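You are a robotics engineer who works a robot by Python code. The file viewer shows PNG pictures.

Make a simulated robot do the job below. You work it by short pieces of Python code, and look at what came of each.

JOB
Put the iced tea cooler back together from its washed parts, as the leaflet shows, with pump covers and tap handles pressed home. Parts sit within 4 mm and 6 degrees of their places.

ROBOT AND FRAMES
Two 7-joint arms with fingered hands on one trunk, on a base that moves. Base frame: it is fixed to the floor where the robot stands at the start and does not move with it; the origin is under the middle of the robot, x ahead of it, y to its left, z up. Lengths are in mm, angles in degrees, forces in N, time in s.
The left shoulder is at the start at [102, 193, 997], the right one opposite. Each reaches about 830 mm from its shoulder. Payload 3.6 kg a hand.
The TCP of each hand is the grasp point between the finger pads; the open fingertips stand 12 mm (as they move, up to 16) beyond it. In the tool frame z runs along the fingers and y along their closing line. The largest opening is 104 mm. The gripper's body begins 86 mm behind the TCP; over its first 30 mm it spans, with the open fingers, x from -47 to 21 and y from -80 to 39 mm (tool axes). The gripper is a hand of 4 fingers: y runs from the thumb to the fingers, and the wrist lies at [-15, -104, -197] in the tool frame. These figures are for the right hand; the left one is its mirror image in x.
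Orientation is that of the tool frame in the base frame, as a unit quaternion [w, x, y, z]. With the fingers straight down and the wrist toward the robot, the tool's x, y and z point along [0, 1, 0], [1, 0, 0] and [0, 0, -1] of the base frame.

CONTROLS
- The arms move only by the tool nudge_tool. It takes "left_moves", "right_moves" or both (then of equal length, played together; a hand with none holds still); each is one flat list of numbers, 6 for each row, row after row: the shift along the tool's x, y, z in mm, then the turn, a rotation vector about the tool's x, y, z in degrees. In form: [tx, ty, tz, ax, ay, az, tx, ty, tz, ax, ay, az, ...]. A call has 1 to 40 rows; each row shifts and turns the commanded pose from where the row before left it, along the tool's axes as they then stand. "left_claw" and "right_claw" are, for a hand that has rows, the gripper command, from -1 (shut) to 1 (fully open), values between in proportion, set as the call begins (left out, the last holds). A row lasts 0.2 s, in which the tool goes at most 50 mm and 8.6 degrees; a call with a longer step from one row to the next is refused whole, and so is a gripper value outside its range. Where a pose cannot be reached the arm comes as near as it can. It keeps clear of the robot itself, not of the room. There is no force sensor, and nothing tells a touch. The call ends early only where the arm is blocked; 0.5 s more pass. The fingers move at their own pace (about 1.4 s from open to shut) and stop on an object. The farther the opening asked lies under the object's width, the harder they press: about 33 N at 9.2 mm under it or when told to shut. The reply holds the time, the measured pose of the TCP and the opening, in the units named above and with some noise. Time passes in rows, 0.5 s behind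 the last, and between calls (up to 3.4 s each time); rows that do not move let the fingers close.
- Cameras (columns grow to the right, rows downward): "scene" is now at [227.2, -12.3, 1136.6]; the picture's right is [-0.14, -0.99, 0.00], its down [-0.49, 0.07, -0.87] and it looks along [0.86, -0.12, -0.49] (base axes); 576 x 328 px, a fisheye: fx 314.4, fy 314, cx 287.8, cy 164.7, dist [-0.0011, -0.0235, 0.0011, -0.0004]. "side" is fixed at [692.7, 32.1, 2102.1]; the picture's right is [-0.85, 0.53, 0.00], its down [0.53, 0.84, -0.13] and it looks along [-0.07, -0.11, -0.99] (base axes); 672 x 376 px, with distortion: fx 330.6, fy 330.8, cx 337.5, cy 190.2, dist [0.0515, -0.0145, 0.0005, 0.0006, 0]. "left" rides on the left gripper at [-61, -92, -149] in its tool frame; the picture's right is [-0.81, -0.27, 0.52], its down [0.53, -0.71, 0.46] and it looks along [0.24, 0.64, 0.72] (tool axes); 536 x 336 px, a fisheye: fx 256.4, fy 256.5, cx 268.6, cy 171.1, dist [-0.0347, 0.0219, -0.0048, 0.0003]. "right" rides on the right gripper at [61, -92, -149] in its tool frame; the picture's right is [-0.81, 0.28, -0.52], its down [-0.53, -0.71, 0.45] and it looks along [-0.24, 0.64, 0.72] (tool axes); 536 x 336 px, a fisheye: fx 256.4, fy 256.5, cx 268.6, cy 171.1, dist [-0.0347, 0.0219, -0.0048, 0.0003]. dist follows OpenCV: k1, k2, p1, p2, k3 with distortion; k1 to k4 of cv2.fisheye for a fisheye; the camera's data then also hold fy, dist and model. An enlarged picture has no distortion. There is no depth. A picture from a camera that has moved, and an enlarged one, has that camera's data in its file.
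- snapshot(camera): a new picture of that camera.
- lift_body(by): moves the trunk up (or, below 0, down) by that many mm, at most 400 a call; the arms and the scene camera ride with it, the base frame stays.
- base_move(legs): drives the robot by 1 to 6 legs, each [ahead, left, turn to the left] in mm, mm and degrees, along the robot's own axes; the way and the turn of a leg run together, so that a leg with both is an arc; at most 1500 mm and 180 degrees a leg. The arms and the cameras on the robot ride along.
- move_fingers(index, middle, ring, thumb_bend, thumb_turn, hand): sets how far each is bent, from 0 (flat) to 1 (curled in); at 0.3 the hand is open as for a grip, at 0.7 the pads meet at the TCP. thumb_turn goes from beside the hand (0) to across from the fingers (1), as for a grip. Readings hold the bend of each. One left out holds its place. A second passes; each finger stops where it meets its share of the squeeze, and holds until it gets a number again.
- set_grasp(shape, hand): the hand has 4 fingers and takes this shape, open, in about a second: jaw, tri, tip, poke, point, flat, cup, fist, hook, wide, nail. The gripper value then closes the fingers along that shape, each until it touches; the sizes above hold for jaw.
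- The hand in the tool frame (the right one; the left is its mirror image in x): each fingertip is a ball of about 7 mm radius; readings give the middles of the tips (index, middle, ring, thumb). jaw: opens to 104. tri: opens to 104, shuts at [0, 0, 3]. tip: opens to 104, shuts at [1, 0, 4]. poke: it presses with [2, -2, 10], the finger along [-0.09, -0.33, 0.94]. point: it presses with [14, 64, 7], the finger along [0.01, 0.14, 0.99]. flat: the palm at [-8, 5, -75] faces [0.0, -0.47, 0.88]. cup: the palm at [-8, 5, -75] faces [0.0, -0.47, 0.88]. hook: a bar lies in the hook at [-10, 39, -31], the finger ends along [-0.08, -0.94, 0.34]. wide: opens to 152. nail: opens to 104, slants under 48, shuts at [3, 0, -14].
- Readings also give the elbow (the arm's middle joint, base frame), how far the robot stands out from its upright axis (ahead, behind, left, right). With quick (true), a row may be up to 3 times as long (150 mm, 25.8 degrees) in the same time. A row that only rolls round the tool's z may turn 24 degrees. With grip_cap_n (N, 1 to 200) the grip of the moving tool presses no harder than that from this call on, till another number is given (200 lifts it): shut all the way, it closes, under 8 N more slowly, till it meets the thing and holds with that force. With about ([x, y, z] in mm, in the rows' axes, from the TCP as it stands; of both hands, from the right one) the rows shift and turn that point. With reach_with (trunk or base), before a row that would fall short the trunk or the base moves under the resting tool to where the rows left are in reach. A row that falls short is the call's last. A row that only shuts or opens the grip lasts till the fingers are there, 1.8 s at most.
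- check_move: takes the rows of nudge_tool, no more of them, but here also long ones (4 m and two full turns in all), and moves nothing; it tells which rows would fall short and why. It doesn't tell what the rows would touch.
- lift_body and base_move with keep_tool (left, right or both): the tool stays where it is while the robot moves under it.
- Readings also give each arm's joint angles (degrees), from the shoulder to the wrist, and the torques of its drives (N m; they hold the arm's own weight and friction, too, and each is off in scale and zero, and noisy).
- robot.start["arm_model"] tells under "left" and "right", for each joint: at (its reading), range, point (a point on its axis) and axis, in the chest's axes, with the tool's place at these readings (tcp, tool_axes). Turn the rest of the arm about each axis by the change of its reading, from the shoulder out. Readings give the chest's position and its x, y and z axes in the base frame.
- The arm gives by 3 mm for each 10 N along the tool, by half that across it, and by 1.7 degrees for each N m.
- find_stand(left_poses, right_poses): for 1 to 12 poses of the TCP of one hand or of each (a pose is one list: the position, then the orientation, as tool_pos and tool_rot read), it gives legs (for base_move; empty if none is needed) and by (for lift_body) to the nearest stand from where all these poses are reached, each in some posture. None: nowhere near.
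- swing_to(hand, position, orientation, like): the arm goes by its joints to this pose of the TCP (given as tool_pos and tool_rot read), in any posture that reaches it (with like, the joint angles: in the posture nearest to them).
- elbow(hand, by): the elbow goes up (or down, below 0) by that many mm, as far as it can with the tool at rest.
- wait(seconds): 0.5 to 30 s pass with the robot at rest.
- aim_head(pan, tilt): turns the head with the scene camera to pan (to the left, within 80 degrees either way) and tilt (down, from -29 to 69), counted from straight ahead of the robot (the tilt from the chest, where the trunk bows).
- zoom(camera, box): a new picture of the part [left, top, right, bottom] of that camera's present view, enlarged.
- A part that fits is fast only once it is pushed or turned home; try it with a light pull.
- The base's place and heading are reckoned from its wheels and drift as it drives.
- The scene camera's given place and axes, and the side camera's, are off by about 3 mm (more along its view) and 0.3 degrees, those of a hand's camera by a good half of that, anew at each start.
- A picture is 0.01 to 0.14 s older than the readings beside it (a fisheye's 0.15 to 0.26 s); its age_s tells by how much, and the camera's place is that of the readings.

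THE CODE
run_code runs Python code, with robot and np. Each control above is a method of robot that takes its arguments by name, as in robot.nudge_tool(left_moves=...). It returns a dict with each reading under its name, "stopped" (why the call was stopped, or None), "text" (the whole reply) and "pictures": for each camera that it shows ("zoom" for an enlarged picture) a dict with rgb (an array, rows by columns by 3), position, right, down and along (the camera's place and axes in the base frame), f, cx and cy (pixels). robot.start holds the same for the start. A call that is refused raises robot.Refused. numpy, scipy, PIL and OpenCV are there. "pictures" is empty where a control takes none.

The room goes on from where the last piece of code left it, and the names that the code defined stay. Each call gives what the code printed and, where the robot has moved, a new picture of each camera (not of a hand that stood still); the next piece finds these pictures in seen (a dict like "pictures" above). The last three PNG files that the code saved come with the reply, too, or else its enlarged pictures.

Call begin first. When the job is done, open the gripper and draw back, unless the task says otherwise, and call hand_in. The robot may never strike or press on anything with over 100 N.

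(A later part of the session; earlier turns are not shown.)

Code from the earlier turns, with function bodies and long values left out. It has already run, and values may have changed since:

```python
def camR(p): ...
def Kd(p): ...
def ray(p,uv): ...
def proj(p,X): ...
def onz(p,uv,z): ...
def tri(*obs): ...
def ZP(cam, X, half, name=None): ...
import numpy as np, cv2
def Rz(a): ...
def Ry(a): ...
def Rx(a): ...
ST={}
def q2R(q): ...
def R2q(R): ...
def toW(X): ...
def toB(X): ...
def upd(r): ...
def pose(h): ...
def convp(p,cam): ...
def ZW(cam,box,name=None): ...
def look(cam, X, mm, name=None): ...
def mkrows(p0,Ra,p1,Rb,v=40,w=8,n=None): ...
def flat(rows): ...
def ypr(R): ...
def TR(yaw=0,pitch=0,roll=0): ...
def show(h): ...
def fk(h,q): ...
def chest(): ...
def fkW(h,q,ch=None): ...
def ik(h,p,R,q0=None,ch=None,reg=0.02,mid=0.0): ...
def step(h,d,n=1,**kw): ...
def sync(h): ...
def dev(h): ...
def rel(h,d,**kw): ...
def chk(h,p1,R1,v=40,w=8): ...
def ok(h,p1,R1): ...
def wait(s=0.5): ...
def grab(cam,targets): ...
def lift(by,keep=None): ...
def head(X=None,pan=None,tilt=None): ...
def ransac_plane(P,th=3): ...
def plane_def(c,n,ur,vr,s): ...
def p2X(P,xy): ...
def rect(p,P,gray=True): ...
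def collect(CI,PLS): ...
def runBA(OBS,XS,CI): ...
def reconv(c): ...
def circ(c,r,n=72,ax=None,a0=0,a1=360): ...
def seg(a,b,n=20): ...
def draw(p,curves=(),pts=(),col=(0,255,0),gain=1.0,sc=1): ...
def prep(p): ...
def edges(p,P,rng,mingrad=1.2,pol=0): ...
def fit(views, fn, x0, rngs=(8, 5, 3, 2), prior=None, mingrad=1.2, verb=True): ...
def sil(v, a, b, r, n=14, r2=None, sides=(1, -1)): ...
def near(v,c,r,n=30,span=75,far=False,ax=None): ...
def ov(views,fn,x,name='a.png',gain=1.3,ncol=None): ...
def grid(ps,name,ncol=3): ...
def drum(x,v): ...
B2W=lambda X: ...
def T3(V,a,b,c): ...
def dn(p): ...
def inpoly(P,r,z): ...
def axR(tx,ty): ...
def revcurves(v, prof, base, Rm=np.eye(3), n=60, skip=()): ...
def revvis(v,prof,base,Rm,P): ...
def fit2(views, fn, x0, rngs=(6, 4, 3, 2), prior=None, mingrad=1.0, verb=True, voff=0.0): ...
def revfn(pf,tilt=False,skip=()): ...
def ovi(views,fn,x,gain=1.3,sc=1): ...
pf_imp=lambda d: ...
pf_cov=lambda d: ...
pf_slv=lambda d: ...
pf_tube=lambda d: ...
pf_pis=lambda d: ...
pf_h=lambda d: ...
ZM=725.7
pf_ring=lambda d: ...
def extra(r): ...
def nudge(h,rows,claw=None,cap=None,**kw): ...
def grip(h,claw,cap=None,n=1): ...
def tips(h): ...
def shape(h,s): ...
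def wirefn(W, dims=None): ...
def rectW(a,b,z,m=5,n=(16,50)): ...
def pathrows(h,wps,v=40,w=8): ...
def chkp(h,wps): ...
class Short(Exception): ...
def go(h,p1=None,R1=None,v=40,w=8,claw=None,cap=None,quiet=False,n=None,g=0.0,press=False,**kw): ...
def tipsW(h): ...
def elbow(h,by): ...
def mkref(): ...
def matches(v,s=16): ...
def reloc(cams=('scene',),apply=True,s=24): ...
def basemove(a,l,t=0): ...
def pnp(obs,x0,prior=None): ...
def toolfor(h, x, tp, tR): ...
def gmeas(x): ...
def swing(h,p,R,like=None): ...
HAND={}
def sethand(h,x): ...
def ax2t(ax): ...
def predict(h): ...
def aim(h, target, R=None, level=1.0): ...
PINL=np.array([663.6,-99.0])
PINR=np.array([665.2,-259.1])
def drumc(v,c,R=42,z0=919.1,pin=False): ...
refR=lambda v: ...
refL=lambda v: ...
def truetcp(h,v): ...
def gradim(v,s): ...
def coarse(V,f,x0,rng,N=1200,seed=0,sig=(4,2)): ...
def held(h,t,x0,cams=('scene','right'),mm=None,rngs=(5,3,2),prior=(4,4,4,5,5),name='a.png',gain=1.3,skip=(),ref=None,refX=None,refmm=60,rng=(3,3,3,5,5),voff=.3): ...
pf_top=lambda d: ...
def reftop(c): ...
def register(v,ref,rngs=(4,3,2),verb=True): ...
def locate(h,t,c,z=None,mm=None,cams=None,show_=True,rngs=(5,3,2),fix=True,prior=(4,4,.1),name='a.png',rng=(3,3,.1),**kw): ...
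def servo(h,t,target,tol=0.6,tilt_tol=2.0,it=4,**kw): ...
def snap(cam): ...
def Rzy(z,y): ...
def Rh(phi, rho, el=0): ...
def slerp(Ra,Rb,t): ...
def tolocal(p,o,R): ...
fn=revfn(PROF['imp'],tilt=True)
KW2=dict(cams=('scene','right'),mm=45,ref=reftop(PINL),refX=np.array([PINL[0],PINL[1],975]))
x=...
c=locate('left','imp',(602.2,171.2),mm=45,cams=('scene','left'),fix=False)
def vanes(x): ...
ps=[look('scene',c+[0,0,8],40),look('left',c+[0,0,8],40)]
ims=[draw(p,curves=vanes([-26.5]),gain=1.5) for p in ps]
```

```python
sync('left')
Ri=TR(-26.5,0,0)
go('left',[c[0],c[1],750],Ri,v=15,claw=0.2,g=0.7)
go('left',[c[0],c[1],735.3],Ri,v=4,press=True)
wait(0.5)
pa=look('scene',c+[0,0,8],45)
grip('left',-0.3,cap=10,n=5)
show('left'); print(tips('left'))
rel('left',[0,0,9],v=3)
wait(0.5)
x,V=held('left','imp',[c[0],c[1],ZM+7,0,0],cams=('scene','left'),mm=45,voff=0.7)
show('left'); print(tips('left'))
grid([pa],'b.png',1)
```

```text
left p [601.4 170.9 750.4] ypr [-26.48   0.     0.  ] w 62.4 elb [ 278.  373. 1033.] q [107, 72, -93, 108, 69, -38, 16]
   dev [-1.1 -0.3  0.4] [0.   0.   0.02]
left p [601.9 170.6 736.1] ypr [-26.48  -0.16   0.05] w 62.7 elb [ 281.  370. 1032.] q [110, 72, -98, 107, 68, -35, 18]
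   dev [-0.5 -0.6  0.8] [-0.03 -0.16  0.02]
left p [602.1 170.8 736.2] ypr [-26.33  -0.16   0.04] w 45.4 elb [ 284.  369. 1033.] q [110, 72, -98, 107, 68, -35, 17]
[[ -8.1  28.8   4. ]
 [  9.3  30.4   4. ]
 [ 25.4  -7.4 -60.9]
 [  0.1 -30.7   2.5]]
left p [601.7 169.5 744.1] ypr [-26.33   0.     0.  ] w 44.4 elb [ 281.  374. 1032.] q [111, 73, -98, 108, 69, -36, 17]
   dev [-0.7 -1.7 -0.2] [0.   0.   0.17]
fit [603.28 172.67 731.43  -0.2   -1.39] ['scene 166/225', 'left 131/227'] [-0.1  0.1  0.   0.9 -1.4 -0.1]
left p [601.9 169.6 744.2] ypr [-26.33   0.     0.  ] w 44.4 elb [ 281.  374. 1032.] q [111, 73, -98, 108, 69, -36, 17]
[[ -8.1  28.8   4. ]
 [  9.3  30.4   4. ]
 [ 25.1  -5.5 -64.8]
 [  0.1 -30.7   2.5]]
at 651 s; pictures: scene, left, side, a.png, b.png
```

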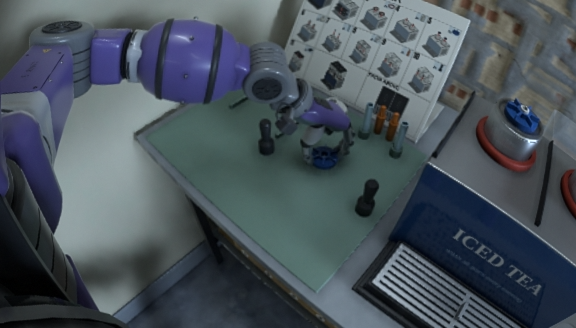

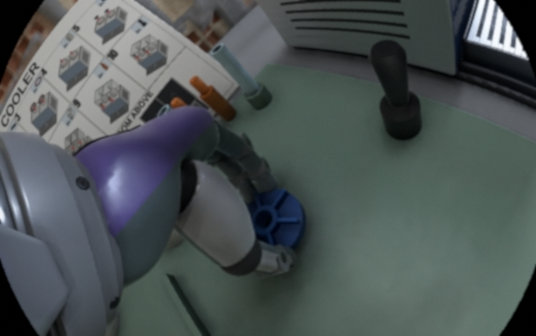

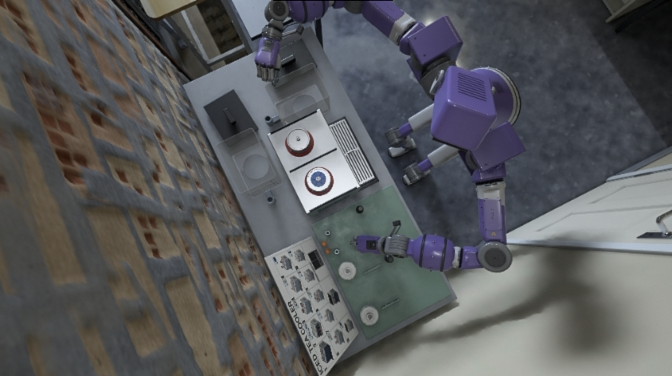

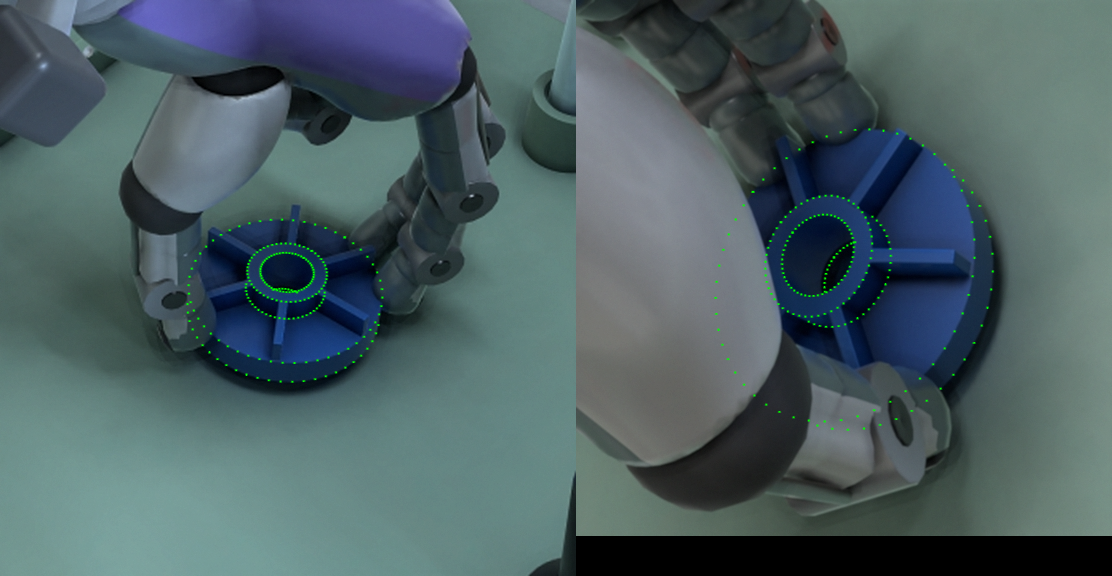

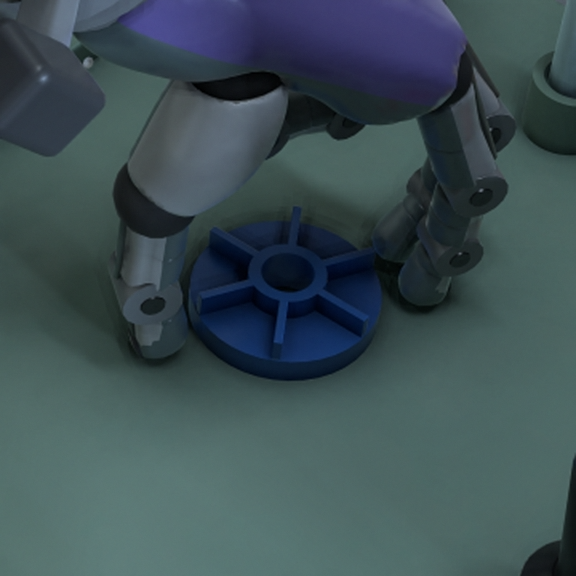

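```python
sethand('left',x)
go('left',[607,190,790],Ri,v=14,quiet=True)
go('left',[630,243,792],Ri,v=22,quiet=True)
go('left',[716.7,241.6,792],Ri,v=22,quiet=True)
print(ST['left_gripper_width'])
go('left',[716.7,241.6,785.5],Ri,v=3,press=True)
head(np.array([717,243,775.]))
x,V=held('left','imp',[717.5,243,773.7,0,0],cams=('scene','left'),mm=50,voff=0.7)
show('left')
```

```text
44.1
left p [717.6 241.2 786. ] ypr [-26.48  -0.05  -0.16] w 44.1 elb [ 345.  332. 1035.] q [114, 59, -89, 71, 100, -45, -20]
   dev [ 0.9 -0.4  0.5] [-0.16  0.03  0.02]
fit [718.27 243.78 772.93  -0.41  -0.57] ['scene 163/216', 'left 126/227'] [-0.   0.  -0.   0.4 -0.2  0.3]
left p [717.5 241.2 785.7] ypr [-26.48  -0.05  -0.16] w 44.1 elb [ 345.  332. 1035.] q [114, 58, -89, 71, 100, -45, -20]
at 657 s; pictures: scene, left, side, a.png
```

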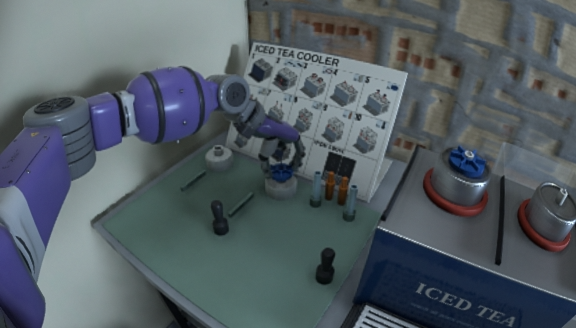

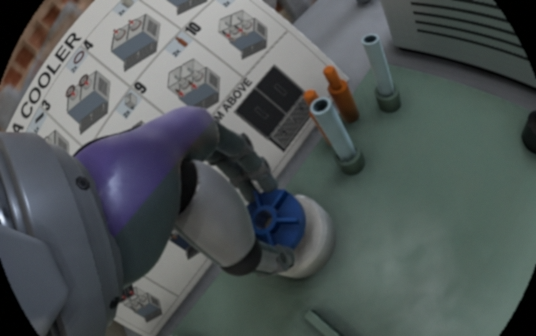

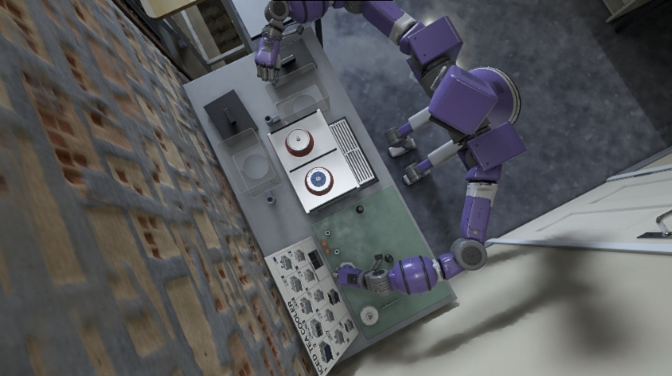

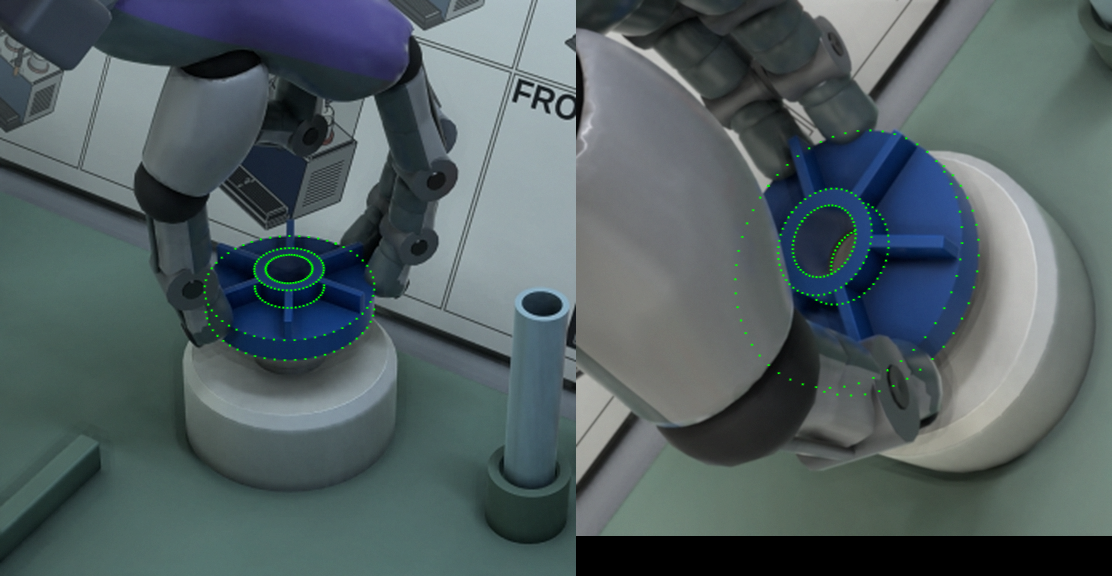

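```python
grip('left',0.25,n=4)
go('left',[717.2,242.3,778.6],Ri,v=3,press=True)
grip('left',-0.3,cap=10,n=6)
show('left')
rel('left',[0,0,15],v=5)
wait(0.5)
x,V=held('left','imp',[717.5,243,788,0,0],cams=('scene','left'),mm=50,voff=0.7)
show('left'); sethand('left',x); print(HAND['left'])
```

```text
left p [716.3 241.4 778.4] ypr [-26.33  -0.04  -0.16] w 64.5 elb [ 345.  332. 1029.] q [113, 58, -89, 70, 100, -44, -21]
   dev [-0.9 -0.9 -0.2] [-0.16  0.03  0.17]
left p [716.4 241.5 778.4] ypr [-26.33  -0.04  -0.16] w 45.9 elb [ 345.  332. 1029.] q [113, 58, -89, 70, 100, -44, -21]
left p [717.2 242.5 792.6] ypr [-26.48  -0.05  -0.16] w 45.9 elb [ 346.  339. 1037.] q [116, 59, -91, 71, 101, -45, -20]
   dev [-0.   0.2 -1. ] [-0.16  0.03  0.02]
fit [719.39 244.54 788.14  -0.61  -0.01] ['scene 168/216', 'left 110/225'] [-0.   0.  -0.   0.5 -0.4  0.1]
left p [717.3 242.7 792.4] ypr [-26.33  -0.04  -0.16] w 45.9 elb [ 346.  339. 1037.] q [116, 59, -91, 71, 101, -45, -20]
(array([2.98, 0.96, 5.46]), array([ 0.01, -0.  , -1.  ]))
at 663 s; pictures: scene, left, side, a.png
```

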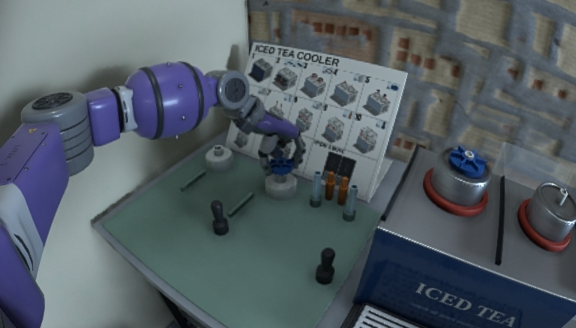

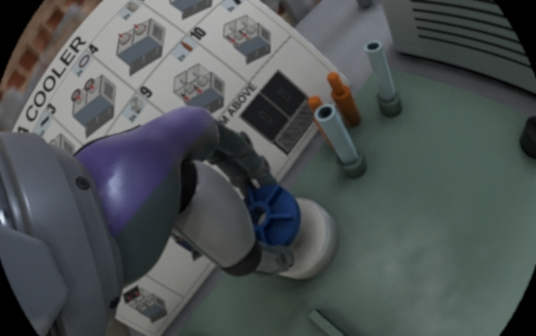

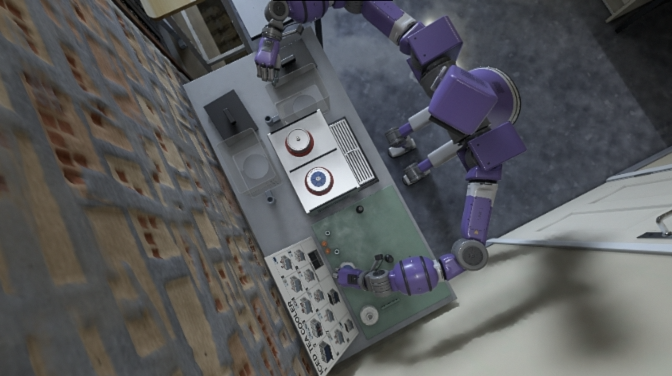

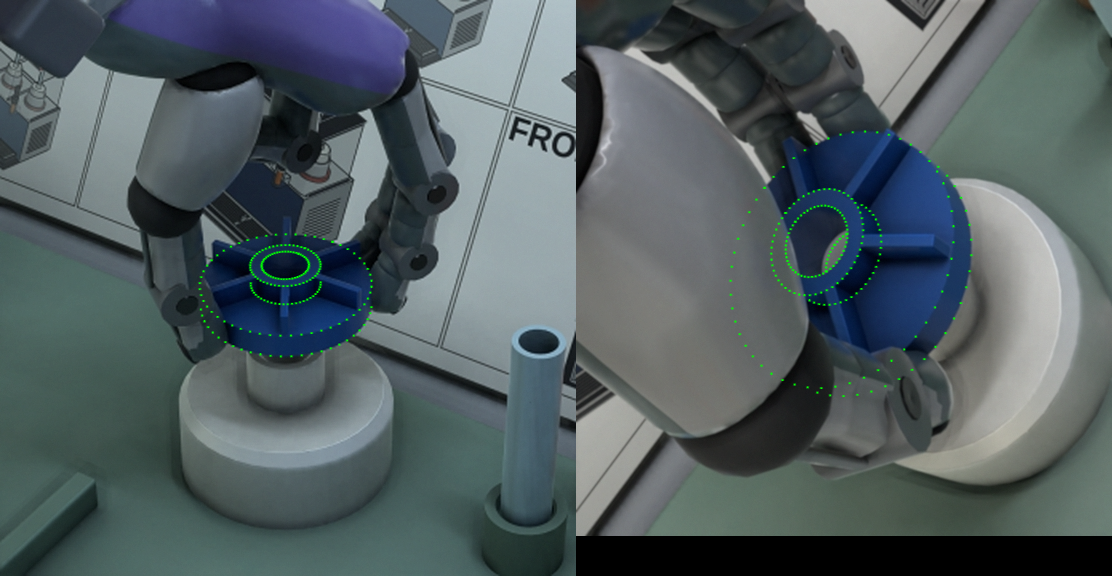

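```python
go('left',[700,245,880],Ri,v=20,quiet=True)
go('left',[670,200,1030],Ri,v=25,quiet=True); assert ST['left_gripper_width']>42
go('left',[665,-30,1032],TR(-35,0,0),v=30,quiet=True); assert ST['left_gripper_width']>42
go('left',[663,-260,1025],TR(-50,0,0),v=30,g=0.6)
head(np.array([PINR[0],PINR[1],990]))
wait(0.5)
KW=dict(cams=('scene','right','left'),mm=48,ref=reftop(PINR),refX=np.array([PINR[0],PINR[1],975]))
x,V=held('left','imp',predict('left'),**KW)
sethand('left',x)
aim('left',np.array([PINR[0],PINR[1],1000.]))
wait(0.5)
x,V=held('left','imp',predict('left'),**KW)
```

```text
left p [ 664.  -260.5 1024.3] ypr [-49.93   0.22   0.07] w 45.7 elb [ 464.   69. 1159.] q [142, 3, -86, 66, 94, -66, 16]
   dev [ 1.  -0.5 -0.7] [0.21 0.09 0.07]
 reg scene [ 0.4  0.7 -0. ] 134 / 249
 reg right [-0.6  0.7 -0.7] 162 / 245
fit [ 666.99 -259.09 1019.4    -0.55    0.43] ['scene 142/215', 'right 116/209', 'left 91/224'] [ 0.   0.   0.   0.2 -0.1 -0.1 -0.5  0.  -0.4]
 reg scene [ 0.4  0.7 -0. ] 130 / 249
 reg right [-0.6  0.7 -0.7] 164 / 245
fit [ 666.99 -259.09 1019.42   -0.56    0.4 ] ['scene 139/215', 'right 105/209', 'left 93/224'] [ 0.   0.   0.1  0.2 -0.1 -0.2 -0.5  0.  -0.4]
at 673 s; pictures: scene, left, side, a.png
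```

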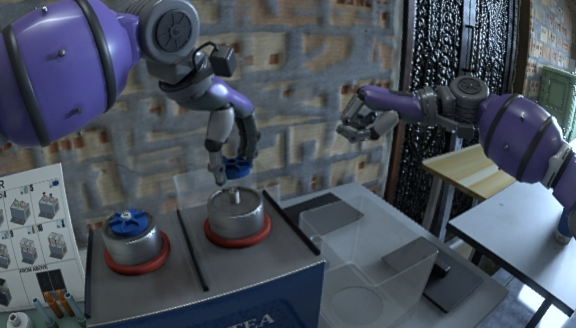

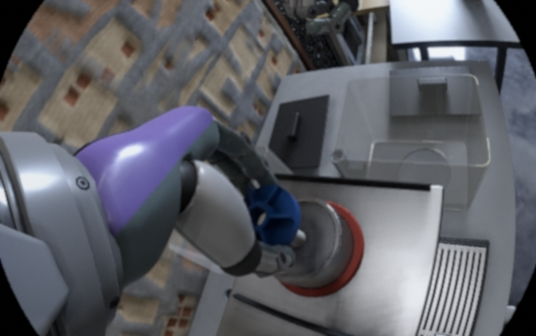

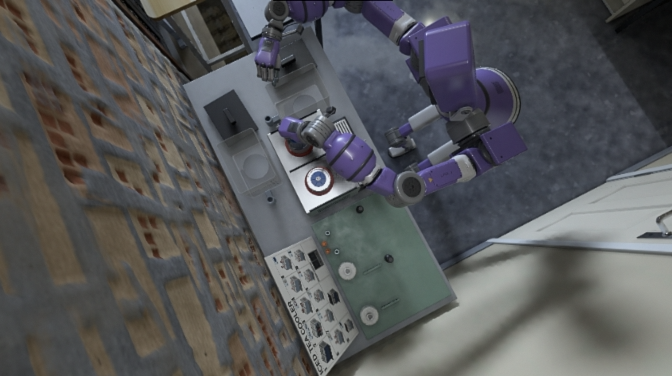

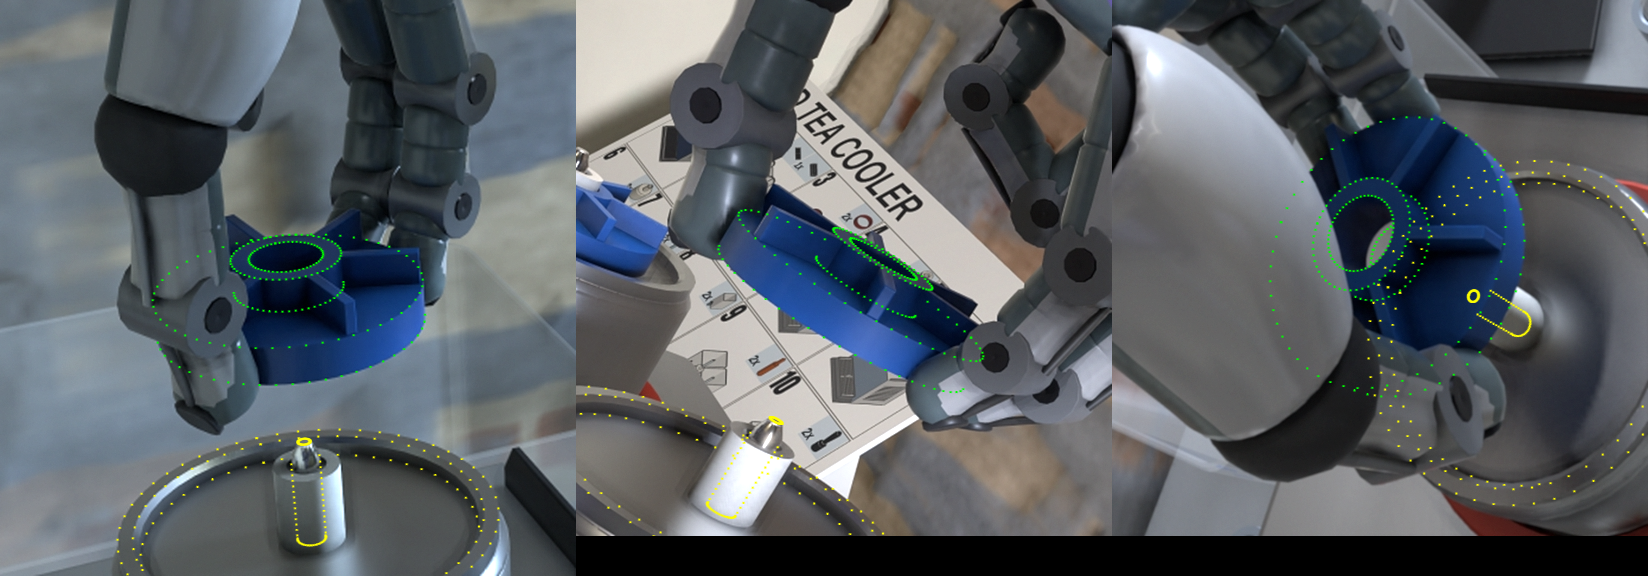

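```python
out=servo('left','imp',np.array([PINR[0],PINR[1],994.]),**KW)
x=out[0] if isinstance(out,tuple) else out
rel('left',[PINR[0]-x[0],PINR[1]-x[1],985.3-x[2]],v=1.5,press=True)
wait(0.5)
x,V=held('left','imp',predict('left'),**KW)
print(predict('left'))
```

```text
reg scene [0.4 0.7 0.1] 85 / 249
 reg right [-0.7  0.6 -0.5] 113 / 245
fit [ 664.43 -257.59  994.51   -0.08    0.21] ['scene 130/216', 'right 132/209', 'left 103/224'] [ 0.   0.   0.   0.2 -0.2 -0.2 -0.5 -0.1 -0.3]
 reg scene [0.3 0.6 0.1] 88 / 249
 reg right [-0.7  0.5 -0.6] 116 / 245
fit [ 664.98 -258.77  994.5    -0.12    0.22] ['scene 126/216', 'right 130/209', 'left 102/224'] [ 0.  -0.   0.   0.1 -0.1 -0.1 -0.4  0.2 -0.3]
left p [ 662.6 -259.6  989.9] ypr [-49.78   0.3    0.57] w 45.0 elb [ 468.   74. 1141.] q [139, 4, -88, 70, 90, -63, 19]
   dev [-0.1  2.6  0.5] [-0.13  0.25  0.17]
 reg scene [0.3 0.7 0.1] 81 / 249
 reg right [-0.7  0.3 -0.4] 108 / 245
fit [ 663.75 -258.98  984.81   -0.21    2.06] ['scene 111/216', 'right 51/209', 'left 79/224'] [-0.  -0.  -0.1 -0.   0.1  0.2  0.4  0.   0.4]
[ 665.2  -259.1   985.3    -0.12    0.22]
at 680 s; pictures: scene, left, side, a.png
```

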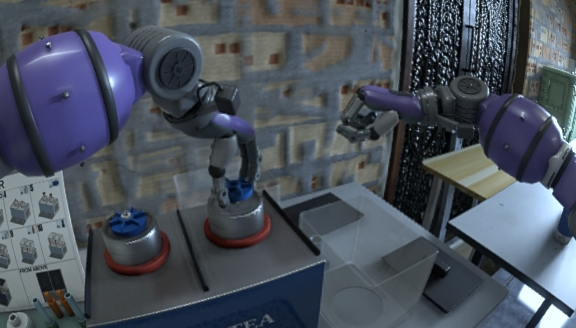

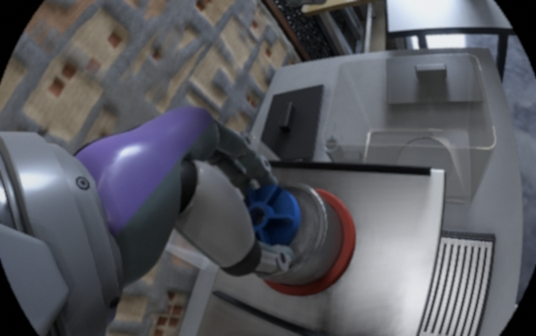

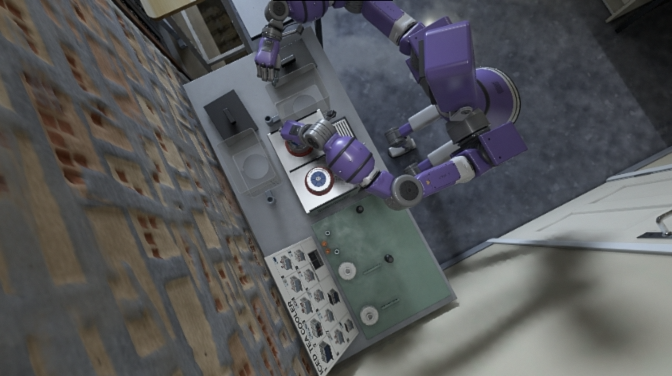

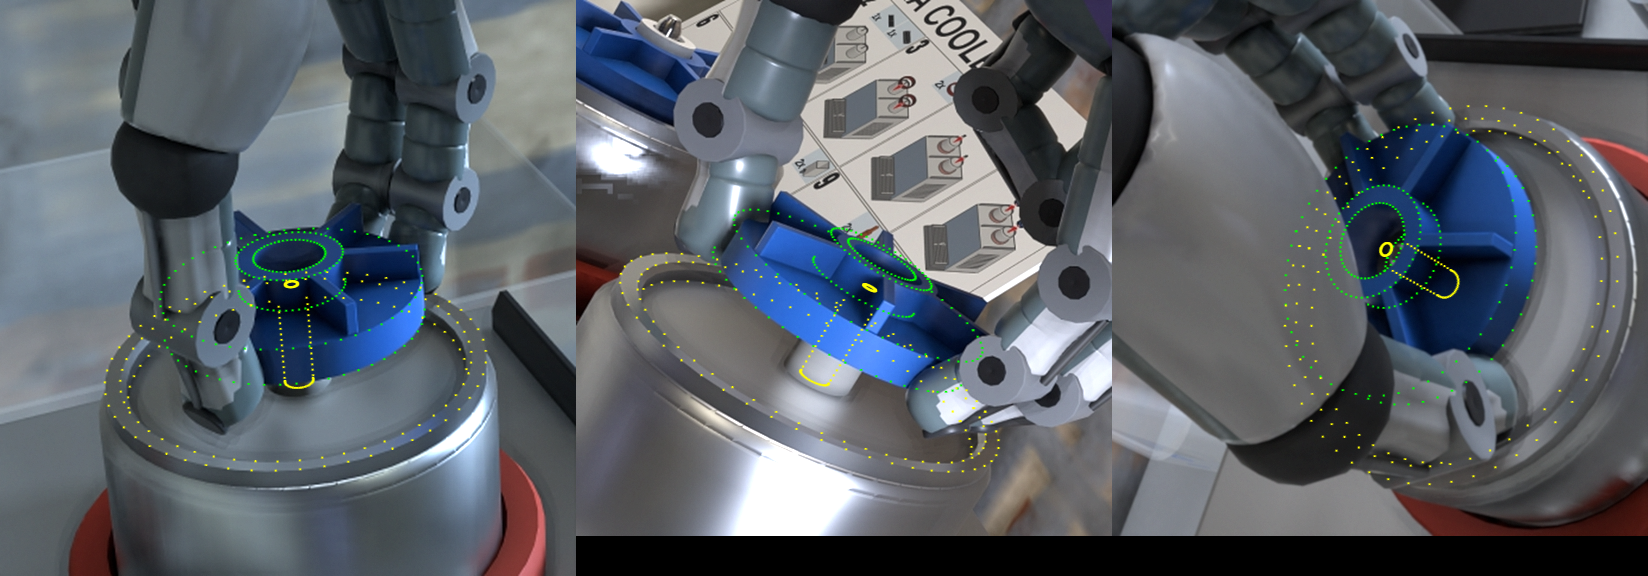

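```python
x,V=held('left','imp',[664,-259,985,0,4],rng=(2,2,2,6,6),prior=(4,4,4,10,10),name='b.png',**KW)
rel('left',[0,0,4],v=1.5,press=True)
wait(0.5)
x,V=held('left','imp',x+[0,0,4,0,0],rng=(2,2,2,6,6),prior=(4,4,4,10,10),**KW)
```

```text
reg scene [0.3 0.7 0.1] 80 / 249
 reg right [-0.7  0.3 -0.4] 111 / 245
fit [ 663.34 -258.87  985.08   -0.47    1.99] ['scene 109/216', 'right 49/209', 'left 90/224'] [-0.  -0.  -0.   0.   0.   0.2  0.3  0.1  0.3]
left p [ 662.4 -261.8  993.5] ypr [-49.78   0.34   0.46] w 45.0 elb [ 466.   73. 1143.] q [139, 4, -87, 69, 91, -63, 18]
   dev [-0.4  0.4  0.1] [-0.17  0.36  0.17]
 reg scene [0.3 0.6 0. ] 87 / 249
 reg right [-0.6  0.6 -0.6] 123 / 245
fit [ 663.27 -259.08  988.94   -0.23    1.91] ['scene 79/216', 'right 48/209', 'left 82/224'] [-0.  -0.  -0.   0.  -0.   0.   0.2  0.5  0.1]
at 681 s; pictures: scene, left, side, b.png, a.png
```

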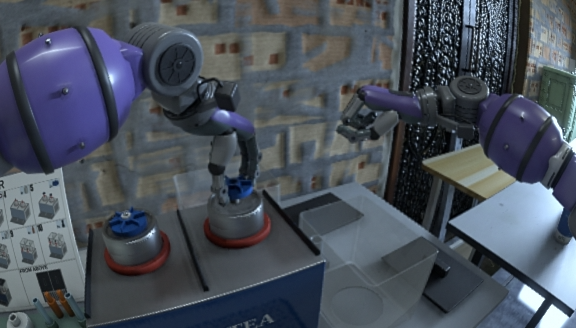

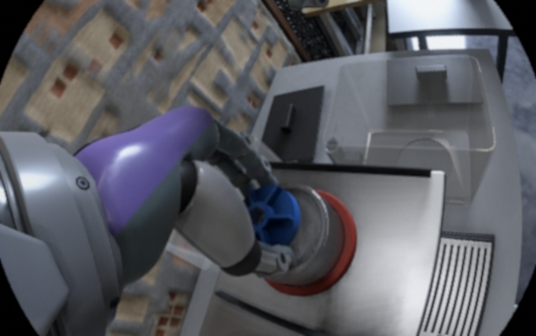

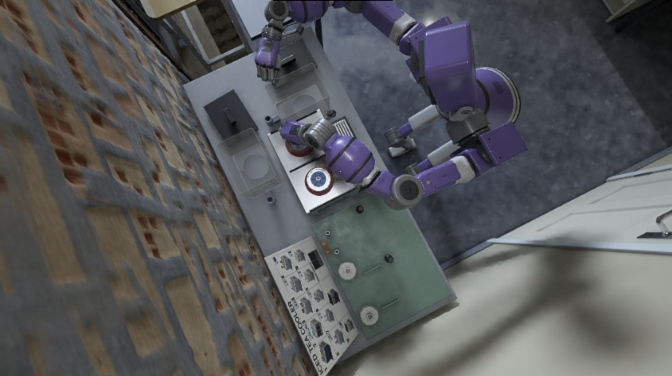

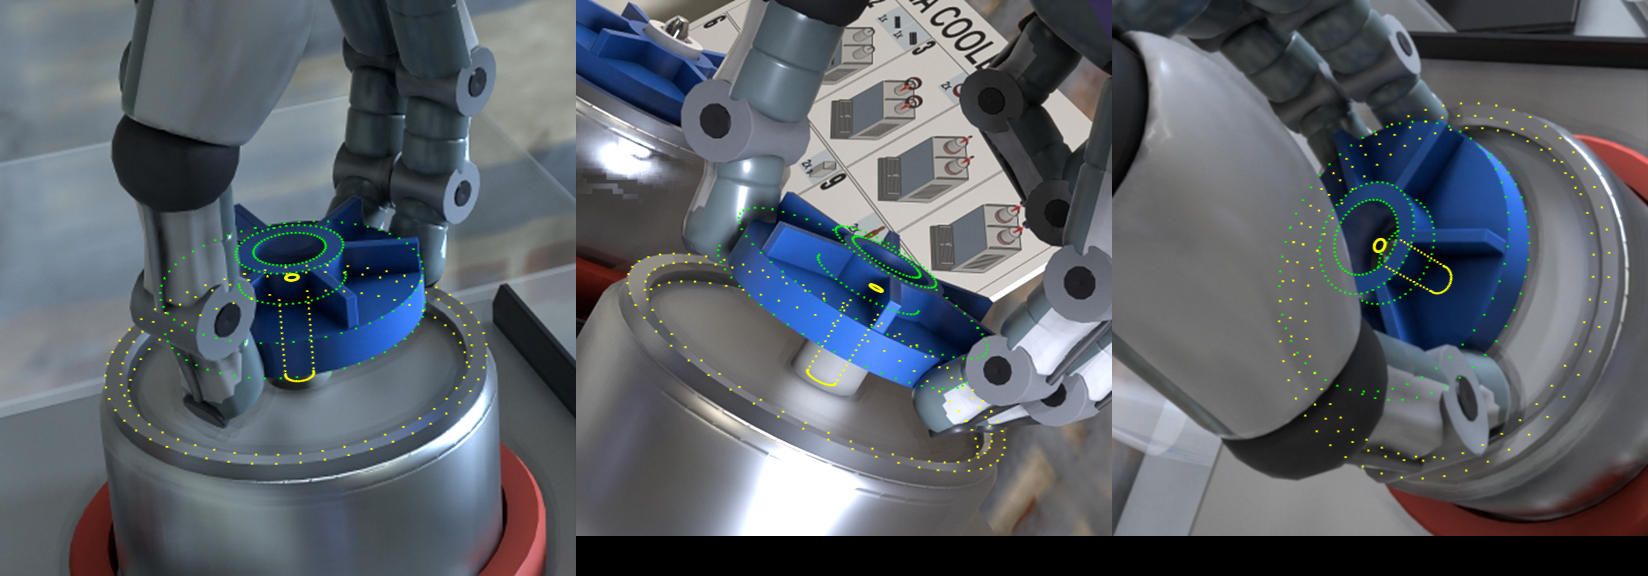

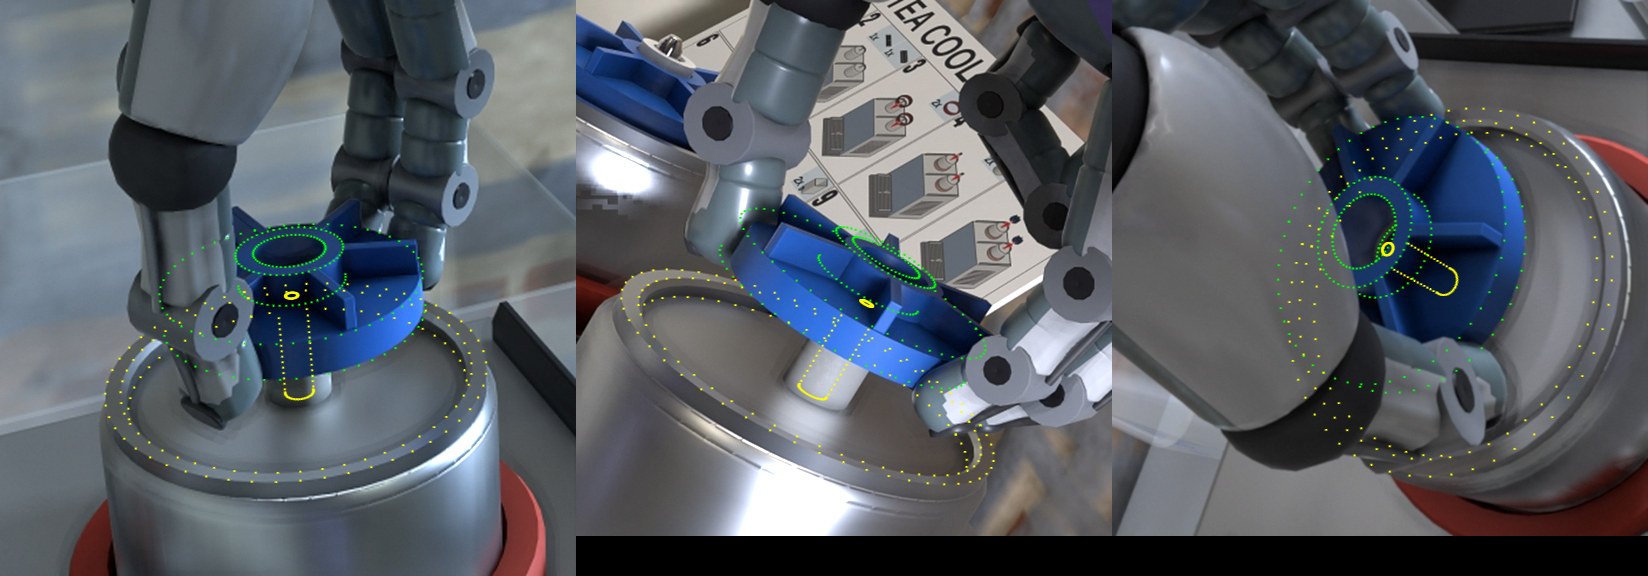

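```python
import io, contextlib, re
def multifit(V,fn,x0,starts,rngs=(4,3,2,1.5),prior=np.array([5,5,5,15,15.]),voff=0.3):
    res=[]
    for d in starts:
        s=io.StringIO()
        with contextlib.redirect_stdout(s):
            x=fit2(V,fn,np.array(x0,float)+d,rngs=rngs,prior=prior,voff=voff)
        n=[int(a) for a in re.findall(r' (\d+)/\d+',s.getvalue())]
        res.append((sum(n),n,x))
    res.sort(key=lambda r:-r[0])
    for r in res[:4]: print(r[0],r[1],r[2].round(2))
    return res[0][2]
st=[np.array([0,0,dz,a,b]) for a in (-6,0,6) for b in (-7,-2,3) for dz in (0,-1.2)]
x=multifit(V,fn,x,st)
grid(ovi(V,fn,x),'a.png',3)
```

```text
138 [51, 44, 43] [ 663.33 -259.01  988.93    0.1     0.9 ]
130 [59, 43, 28] [ 663.7  -259.01  988.78   -0.49    3.68]
129 [56, 49, 24] [ 663.3  -259.29  988.94   -6.18    4.55]
129 [45, 55, 29] [ 663.34 -259.31  988.      0.02    4.44]
at 681 s; pictures: a.png
```

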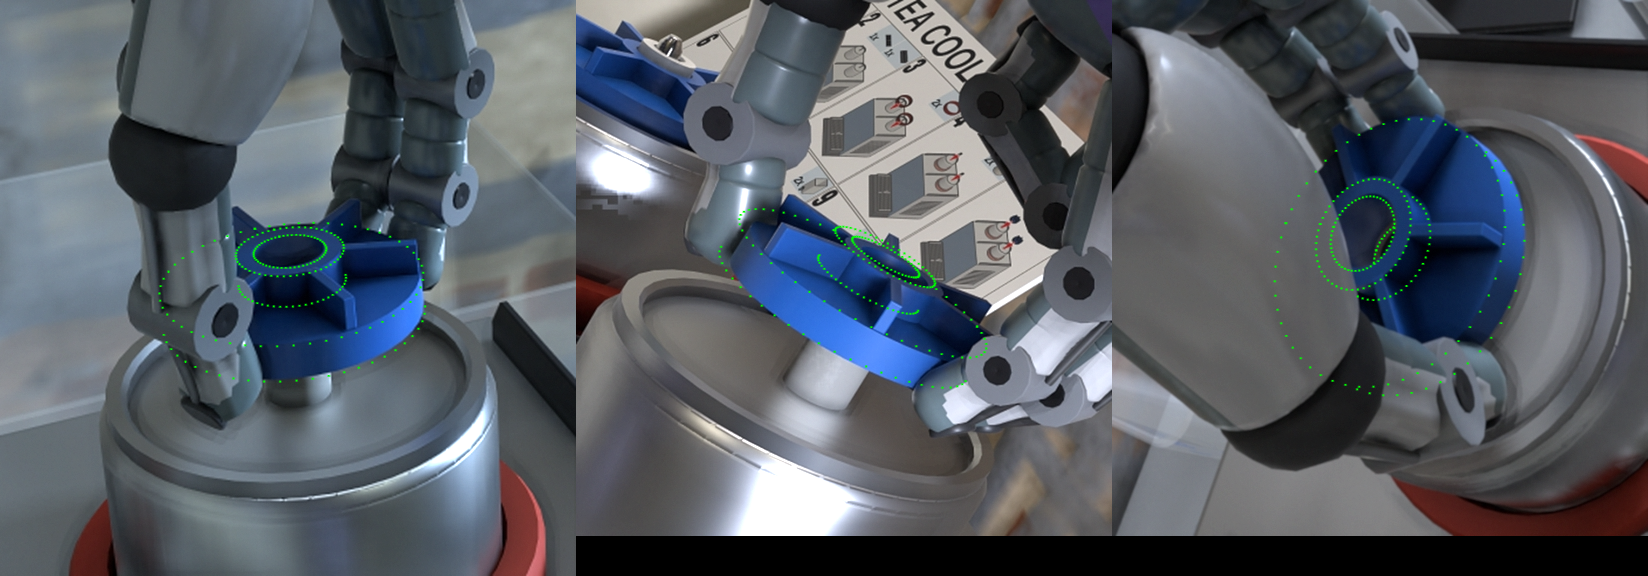

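```python
st=[np.array([dx,dy,dz,a,b]) for dx in (1.2,2.5) for dy in (-1,0,1) for a in (-4,0,4) for b in (-4,0,3) for dz in (0,)]
x1=multifit(V,fn,x,st)
grid(ovi(V,fn,x1),'a.png',3)
```

```text
148 [88, 35, 25] [ 664.47 -258.91  988.57   -0.13    1.43]
129 [61, 40, 28] [ 664.26 -259.87  988.88   -2.98    0.89]
124 [46, 54, 24] [ 664.13 -259.16  988.93   -4.25   -2.19]
122 [28, 43, 51] [ 664.39 -259.87  988.84   -0.39   -1.82]
at 681 s; pictures: a.png
```

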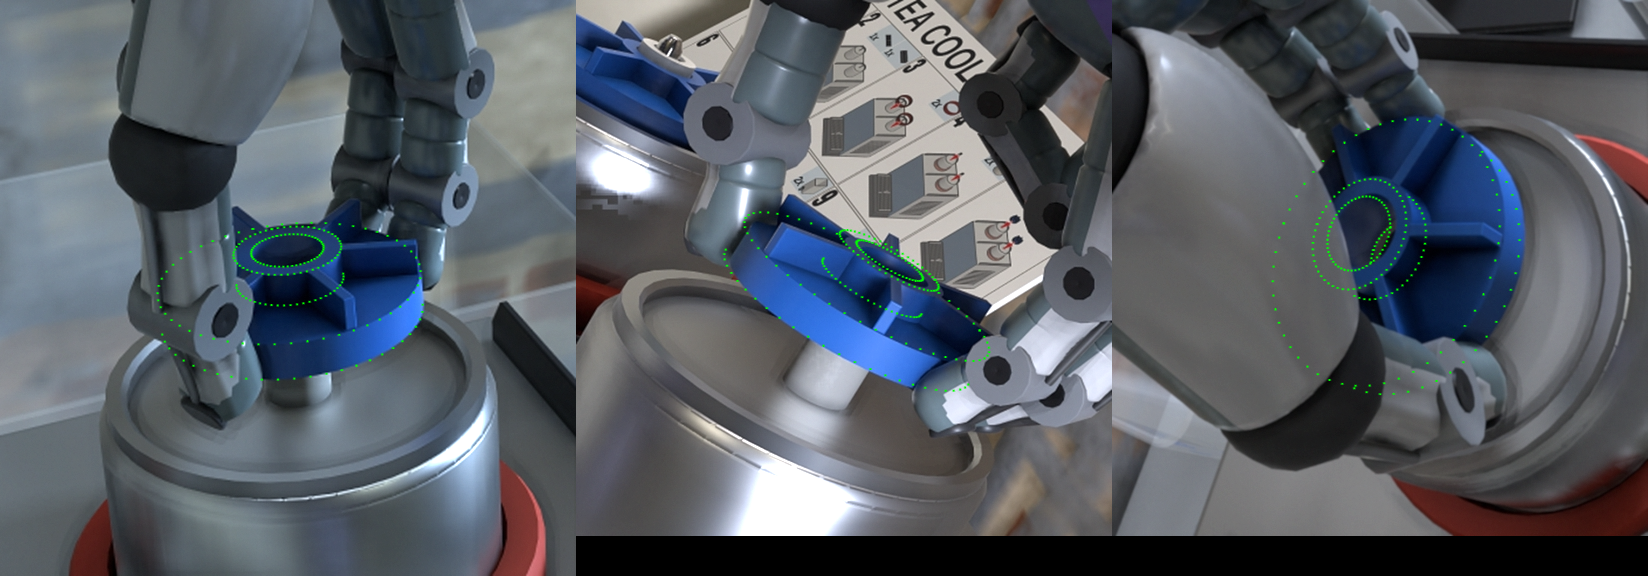

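```python
x,V=held('left','imp',[665,-259,988,0,0],rng=(2.5,2.5,2.5,9,9),prior=(10,10,10,30,30),rngs=(8,6,4,3,2),**{**KW,'mm':38})
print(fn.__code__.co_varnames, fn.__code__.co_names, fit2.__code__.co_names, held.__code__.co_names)
```

```text
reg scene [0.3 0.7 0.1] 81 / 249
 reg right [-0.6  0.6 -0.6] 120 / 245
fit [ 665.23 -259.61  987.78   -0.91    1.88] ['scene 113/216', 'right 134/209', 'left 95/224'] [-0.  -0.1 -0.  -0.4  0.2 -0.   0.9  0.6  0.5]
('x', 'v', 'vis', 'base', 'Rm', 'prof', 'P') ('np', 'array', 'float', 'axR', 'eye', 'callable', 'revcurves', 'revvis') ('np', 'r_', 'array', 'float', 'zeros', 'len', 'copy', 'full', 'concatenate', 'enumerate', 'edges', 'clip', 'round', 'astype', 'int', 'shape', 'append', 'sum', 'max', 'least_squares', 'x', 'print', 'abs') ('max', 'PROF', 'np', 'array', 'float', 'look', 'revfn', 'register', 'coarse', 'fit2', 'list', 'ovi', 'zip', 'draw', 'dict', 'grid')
at 681 s; pictures: a.png
```

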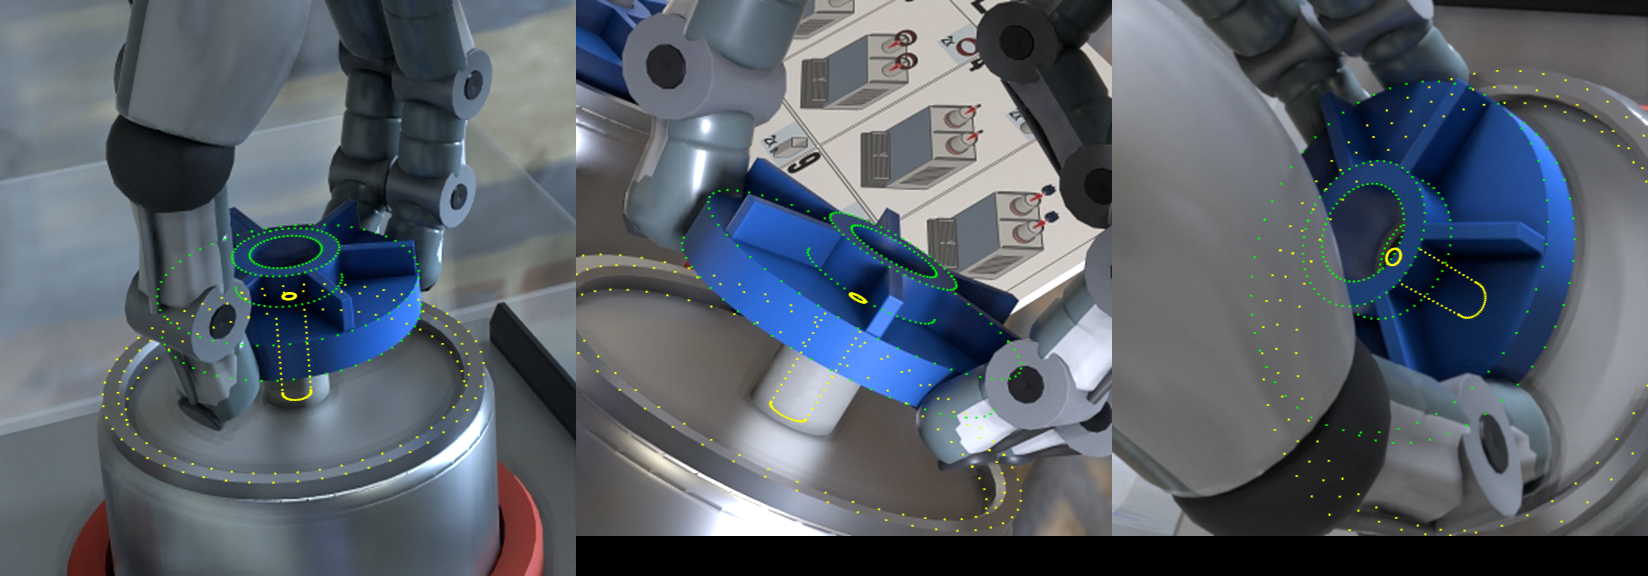

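```python
sethand('left',x)
rel('left',[0,0.3,-8.5],v=1.5,press=True)
wait(0.5)
KW3={**KW,'mm':40,'rngs':(8,6,4,3,2),'prior':(10,10,10,30,30)}
x,V=held('left','imp',predict('left'),**KW3)
print(predict('left'))
```

```text
left p [ 663.4 -262.1  986.6] ypr [-49.78   0.3    0.57] w 45.0 elb [ 468.   78. 1141.] q [138, 4, -88, 70, 90, -63, 19]
   dev [ 0.6 -0.2  1.7] [-0.13  0.25  0.17]
 reg scene [0.3 0.7 0. ] 79 / 249
 reg right [-0.7  0.3 -0.4] 125 / 245
fit [ 666.15 -259.78  980.65   -1.05    1.87] ['scene 121/216', 'right 139/209', 'left 107/225'] [ 0.   0.   0.   0.  -0.   0.  -0.2  0.  -0.2]
[ 665.23 -259.31  979.28   -0.91    1.88]
at 683 s; pictures: scene, left, side, a.png
```

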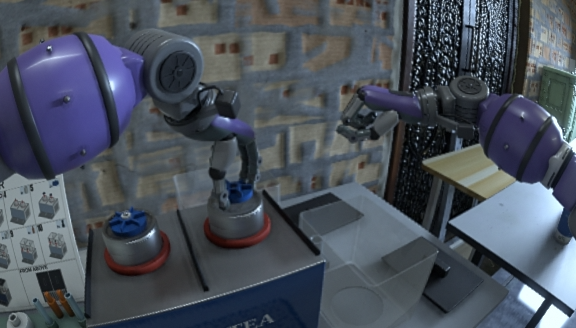

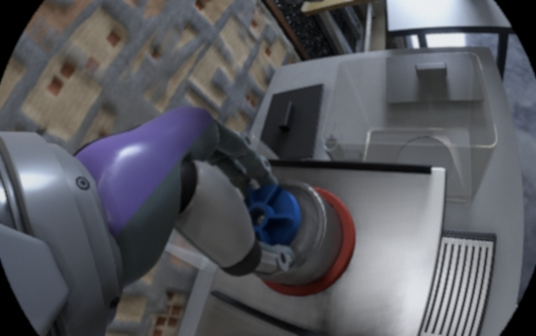

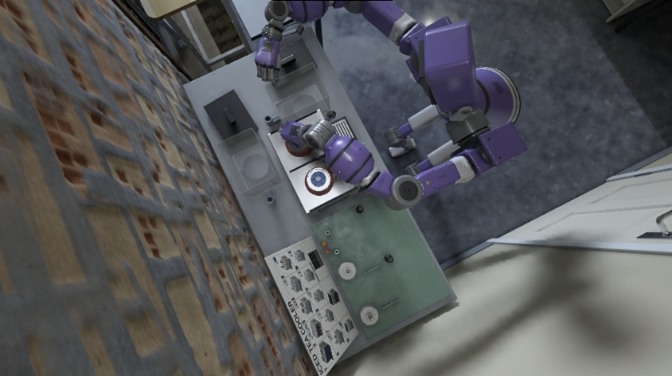

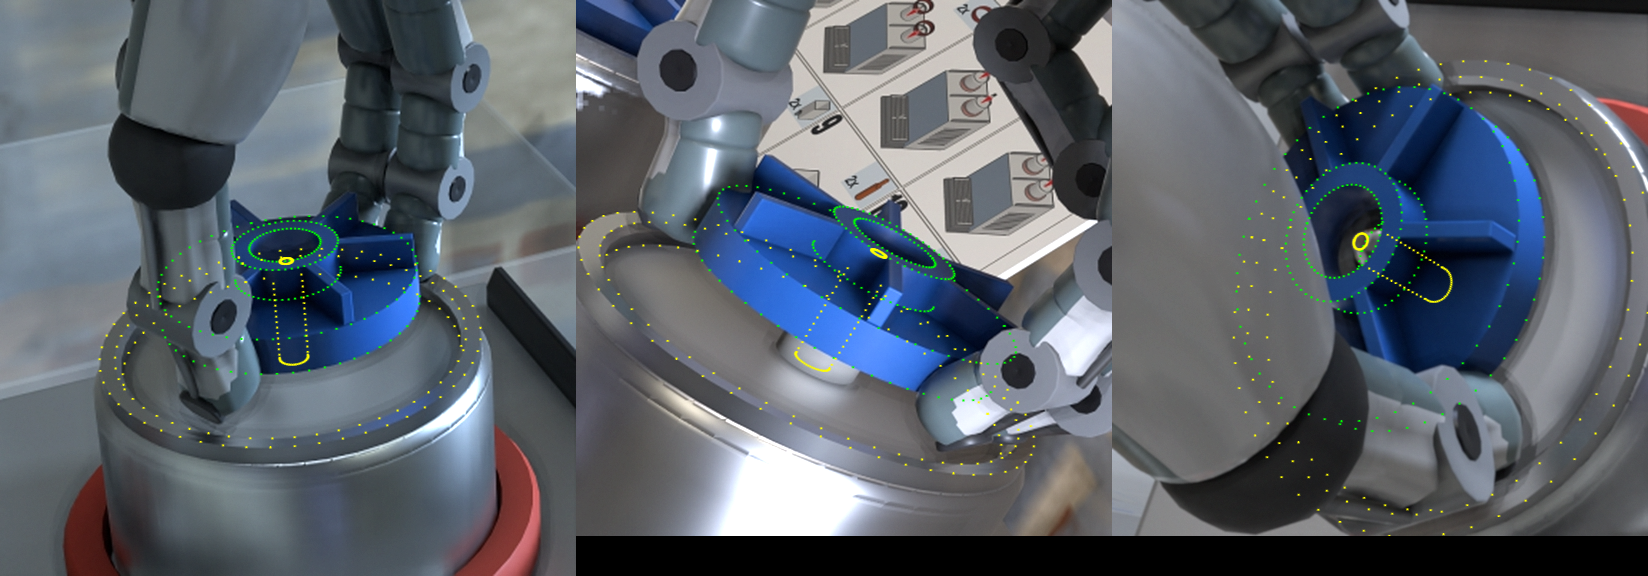

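```python
grip('left',0.3,n=4)
rel('left',[0,0,45],v=10)
wait(0.5)
x,V=held('left','imp',[PINR[0],PINR[1],969.5,0,0],**KW3)
```

```text
left p [ 662.5 -262.3 1032.1] ypr [-49.78   0.23   0.43] w 66.8 elb [ 463.   67. 1160.] q [142, 2, -84, 65, 93, -67, 16]
   dev [-0.3 -0.4  2.2] [-0.28  0.31  0.17]
 reg scene [0.4 0.6 0. ] 96 / 249
 reg right [-0.7  0.3 -0.6] 107 / 245
fit [ 665.02 -258.98  969.66    2.21    5.14] ['scene 39/217', 'right 41/209', 'left 38/228'] [-0.  -0.  -0.   0.1  0.   0.2  0.   0.  -0. ]
at 687 s; pictures: scene, left, side, a.png
```

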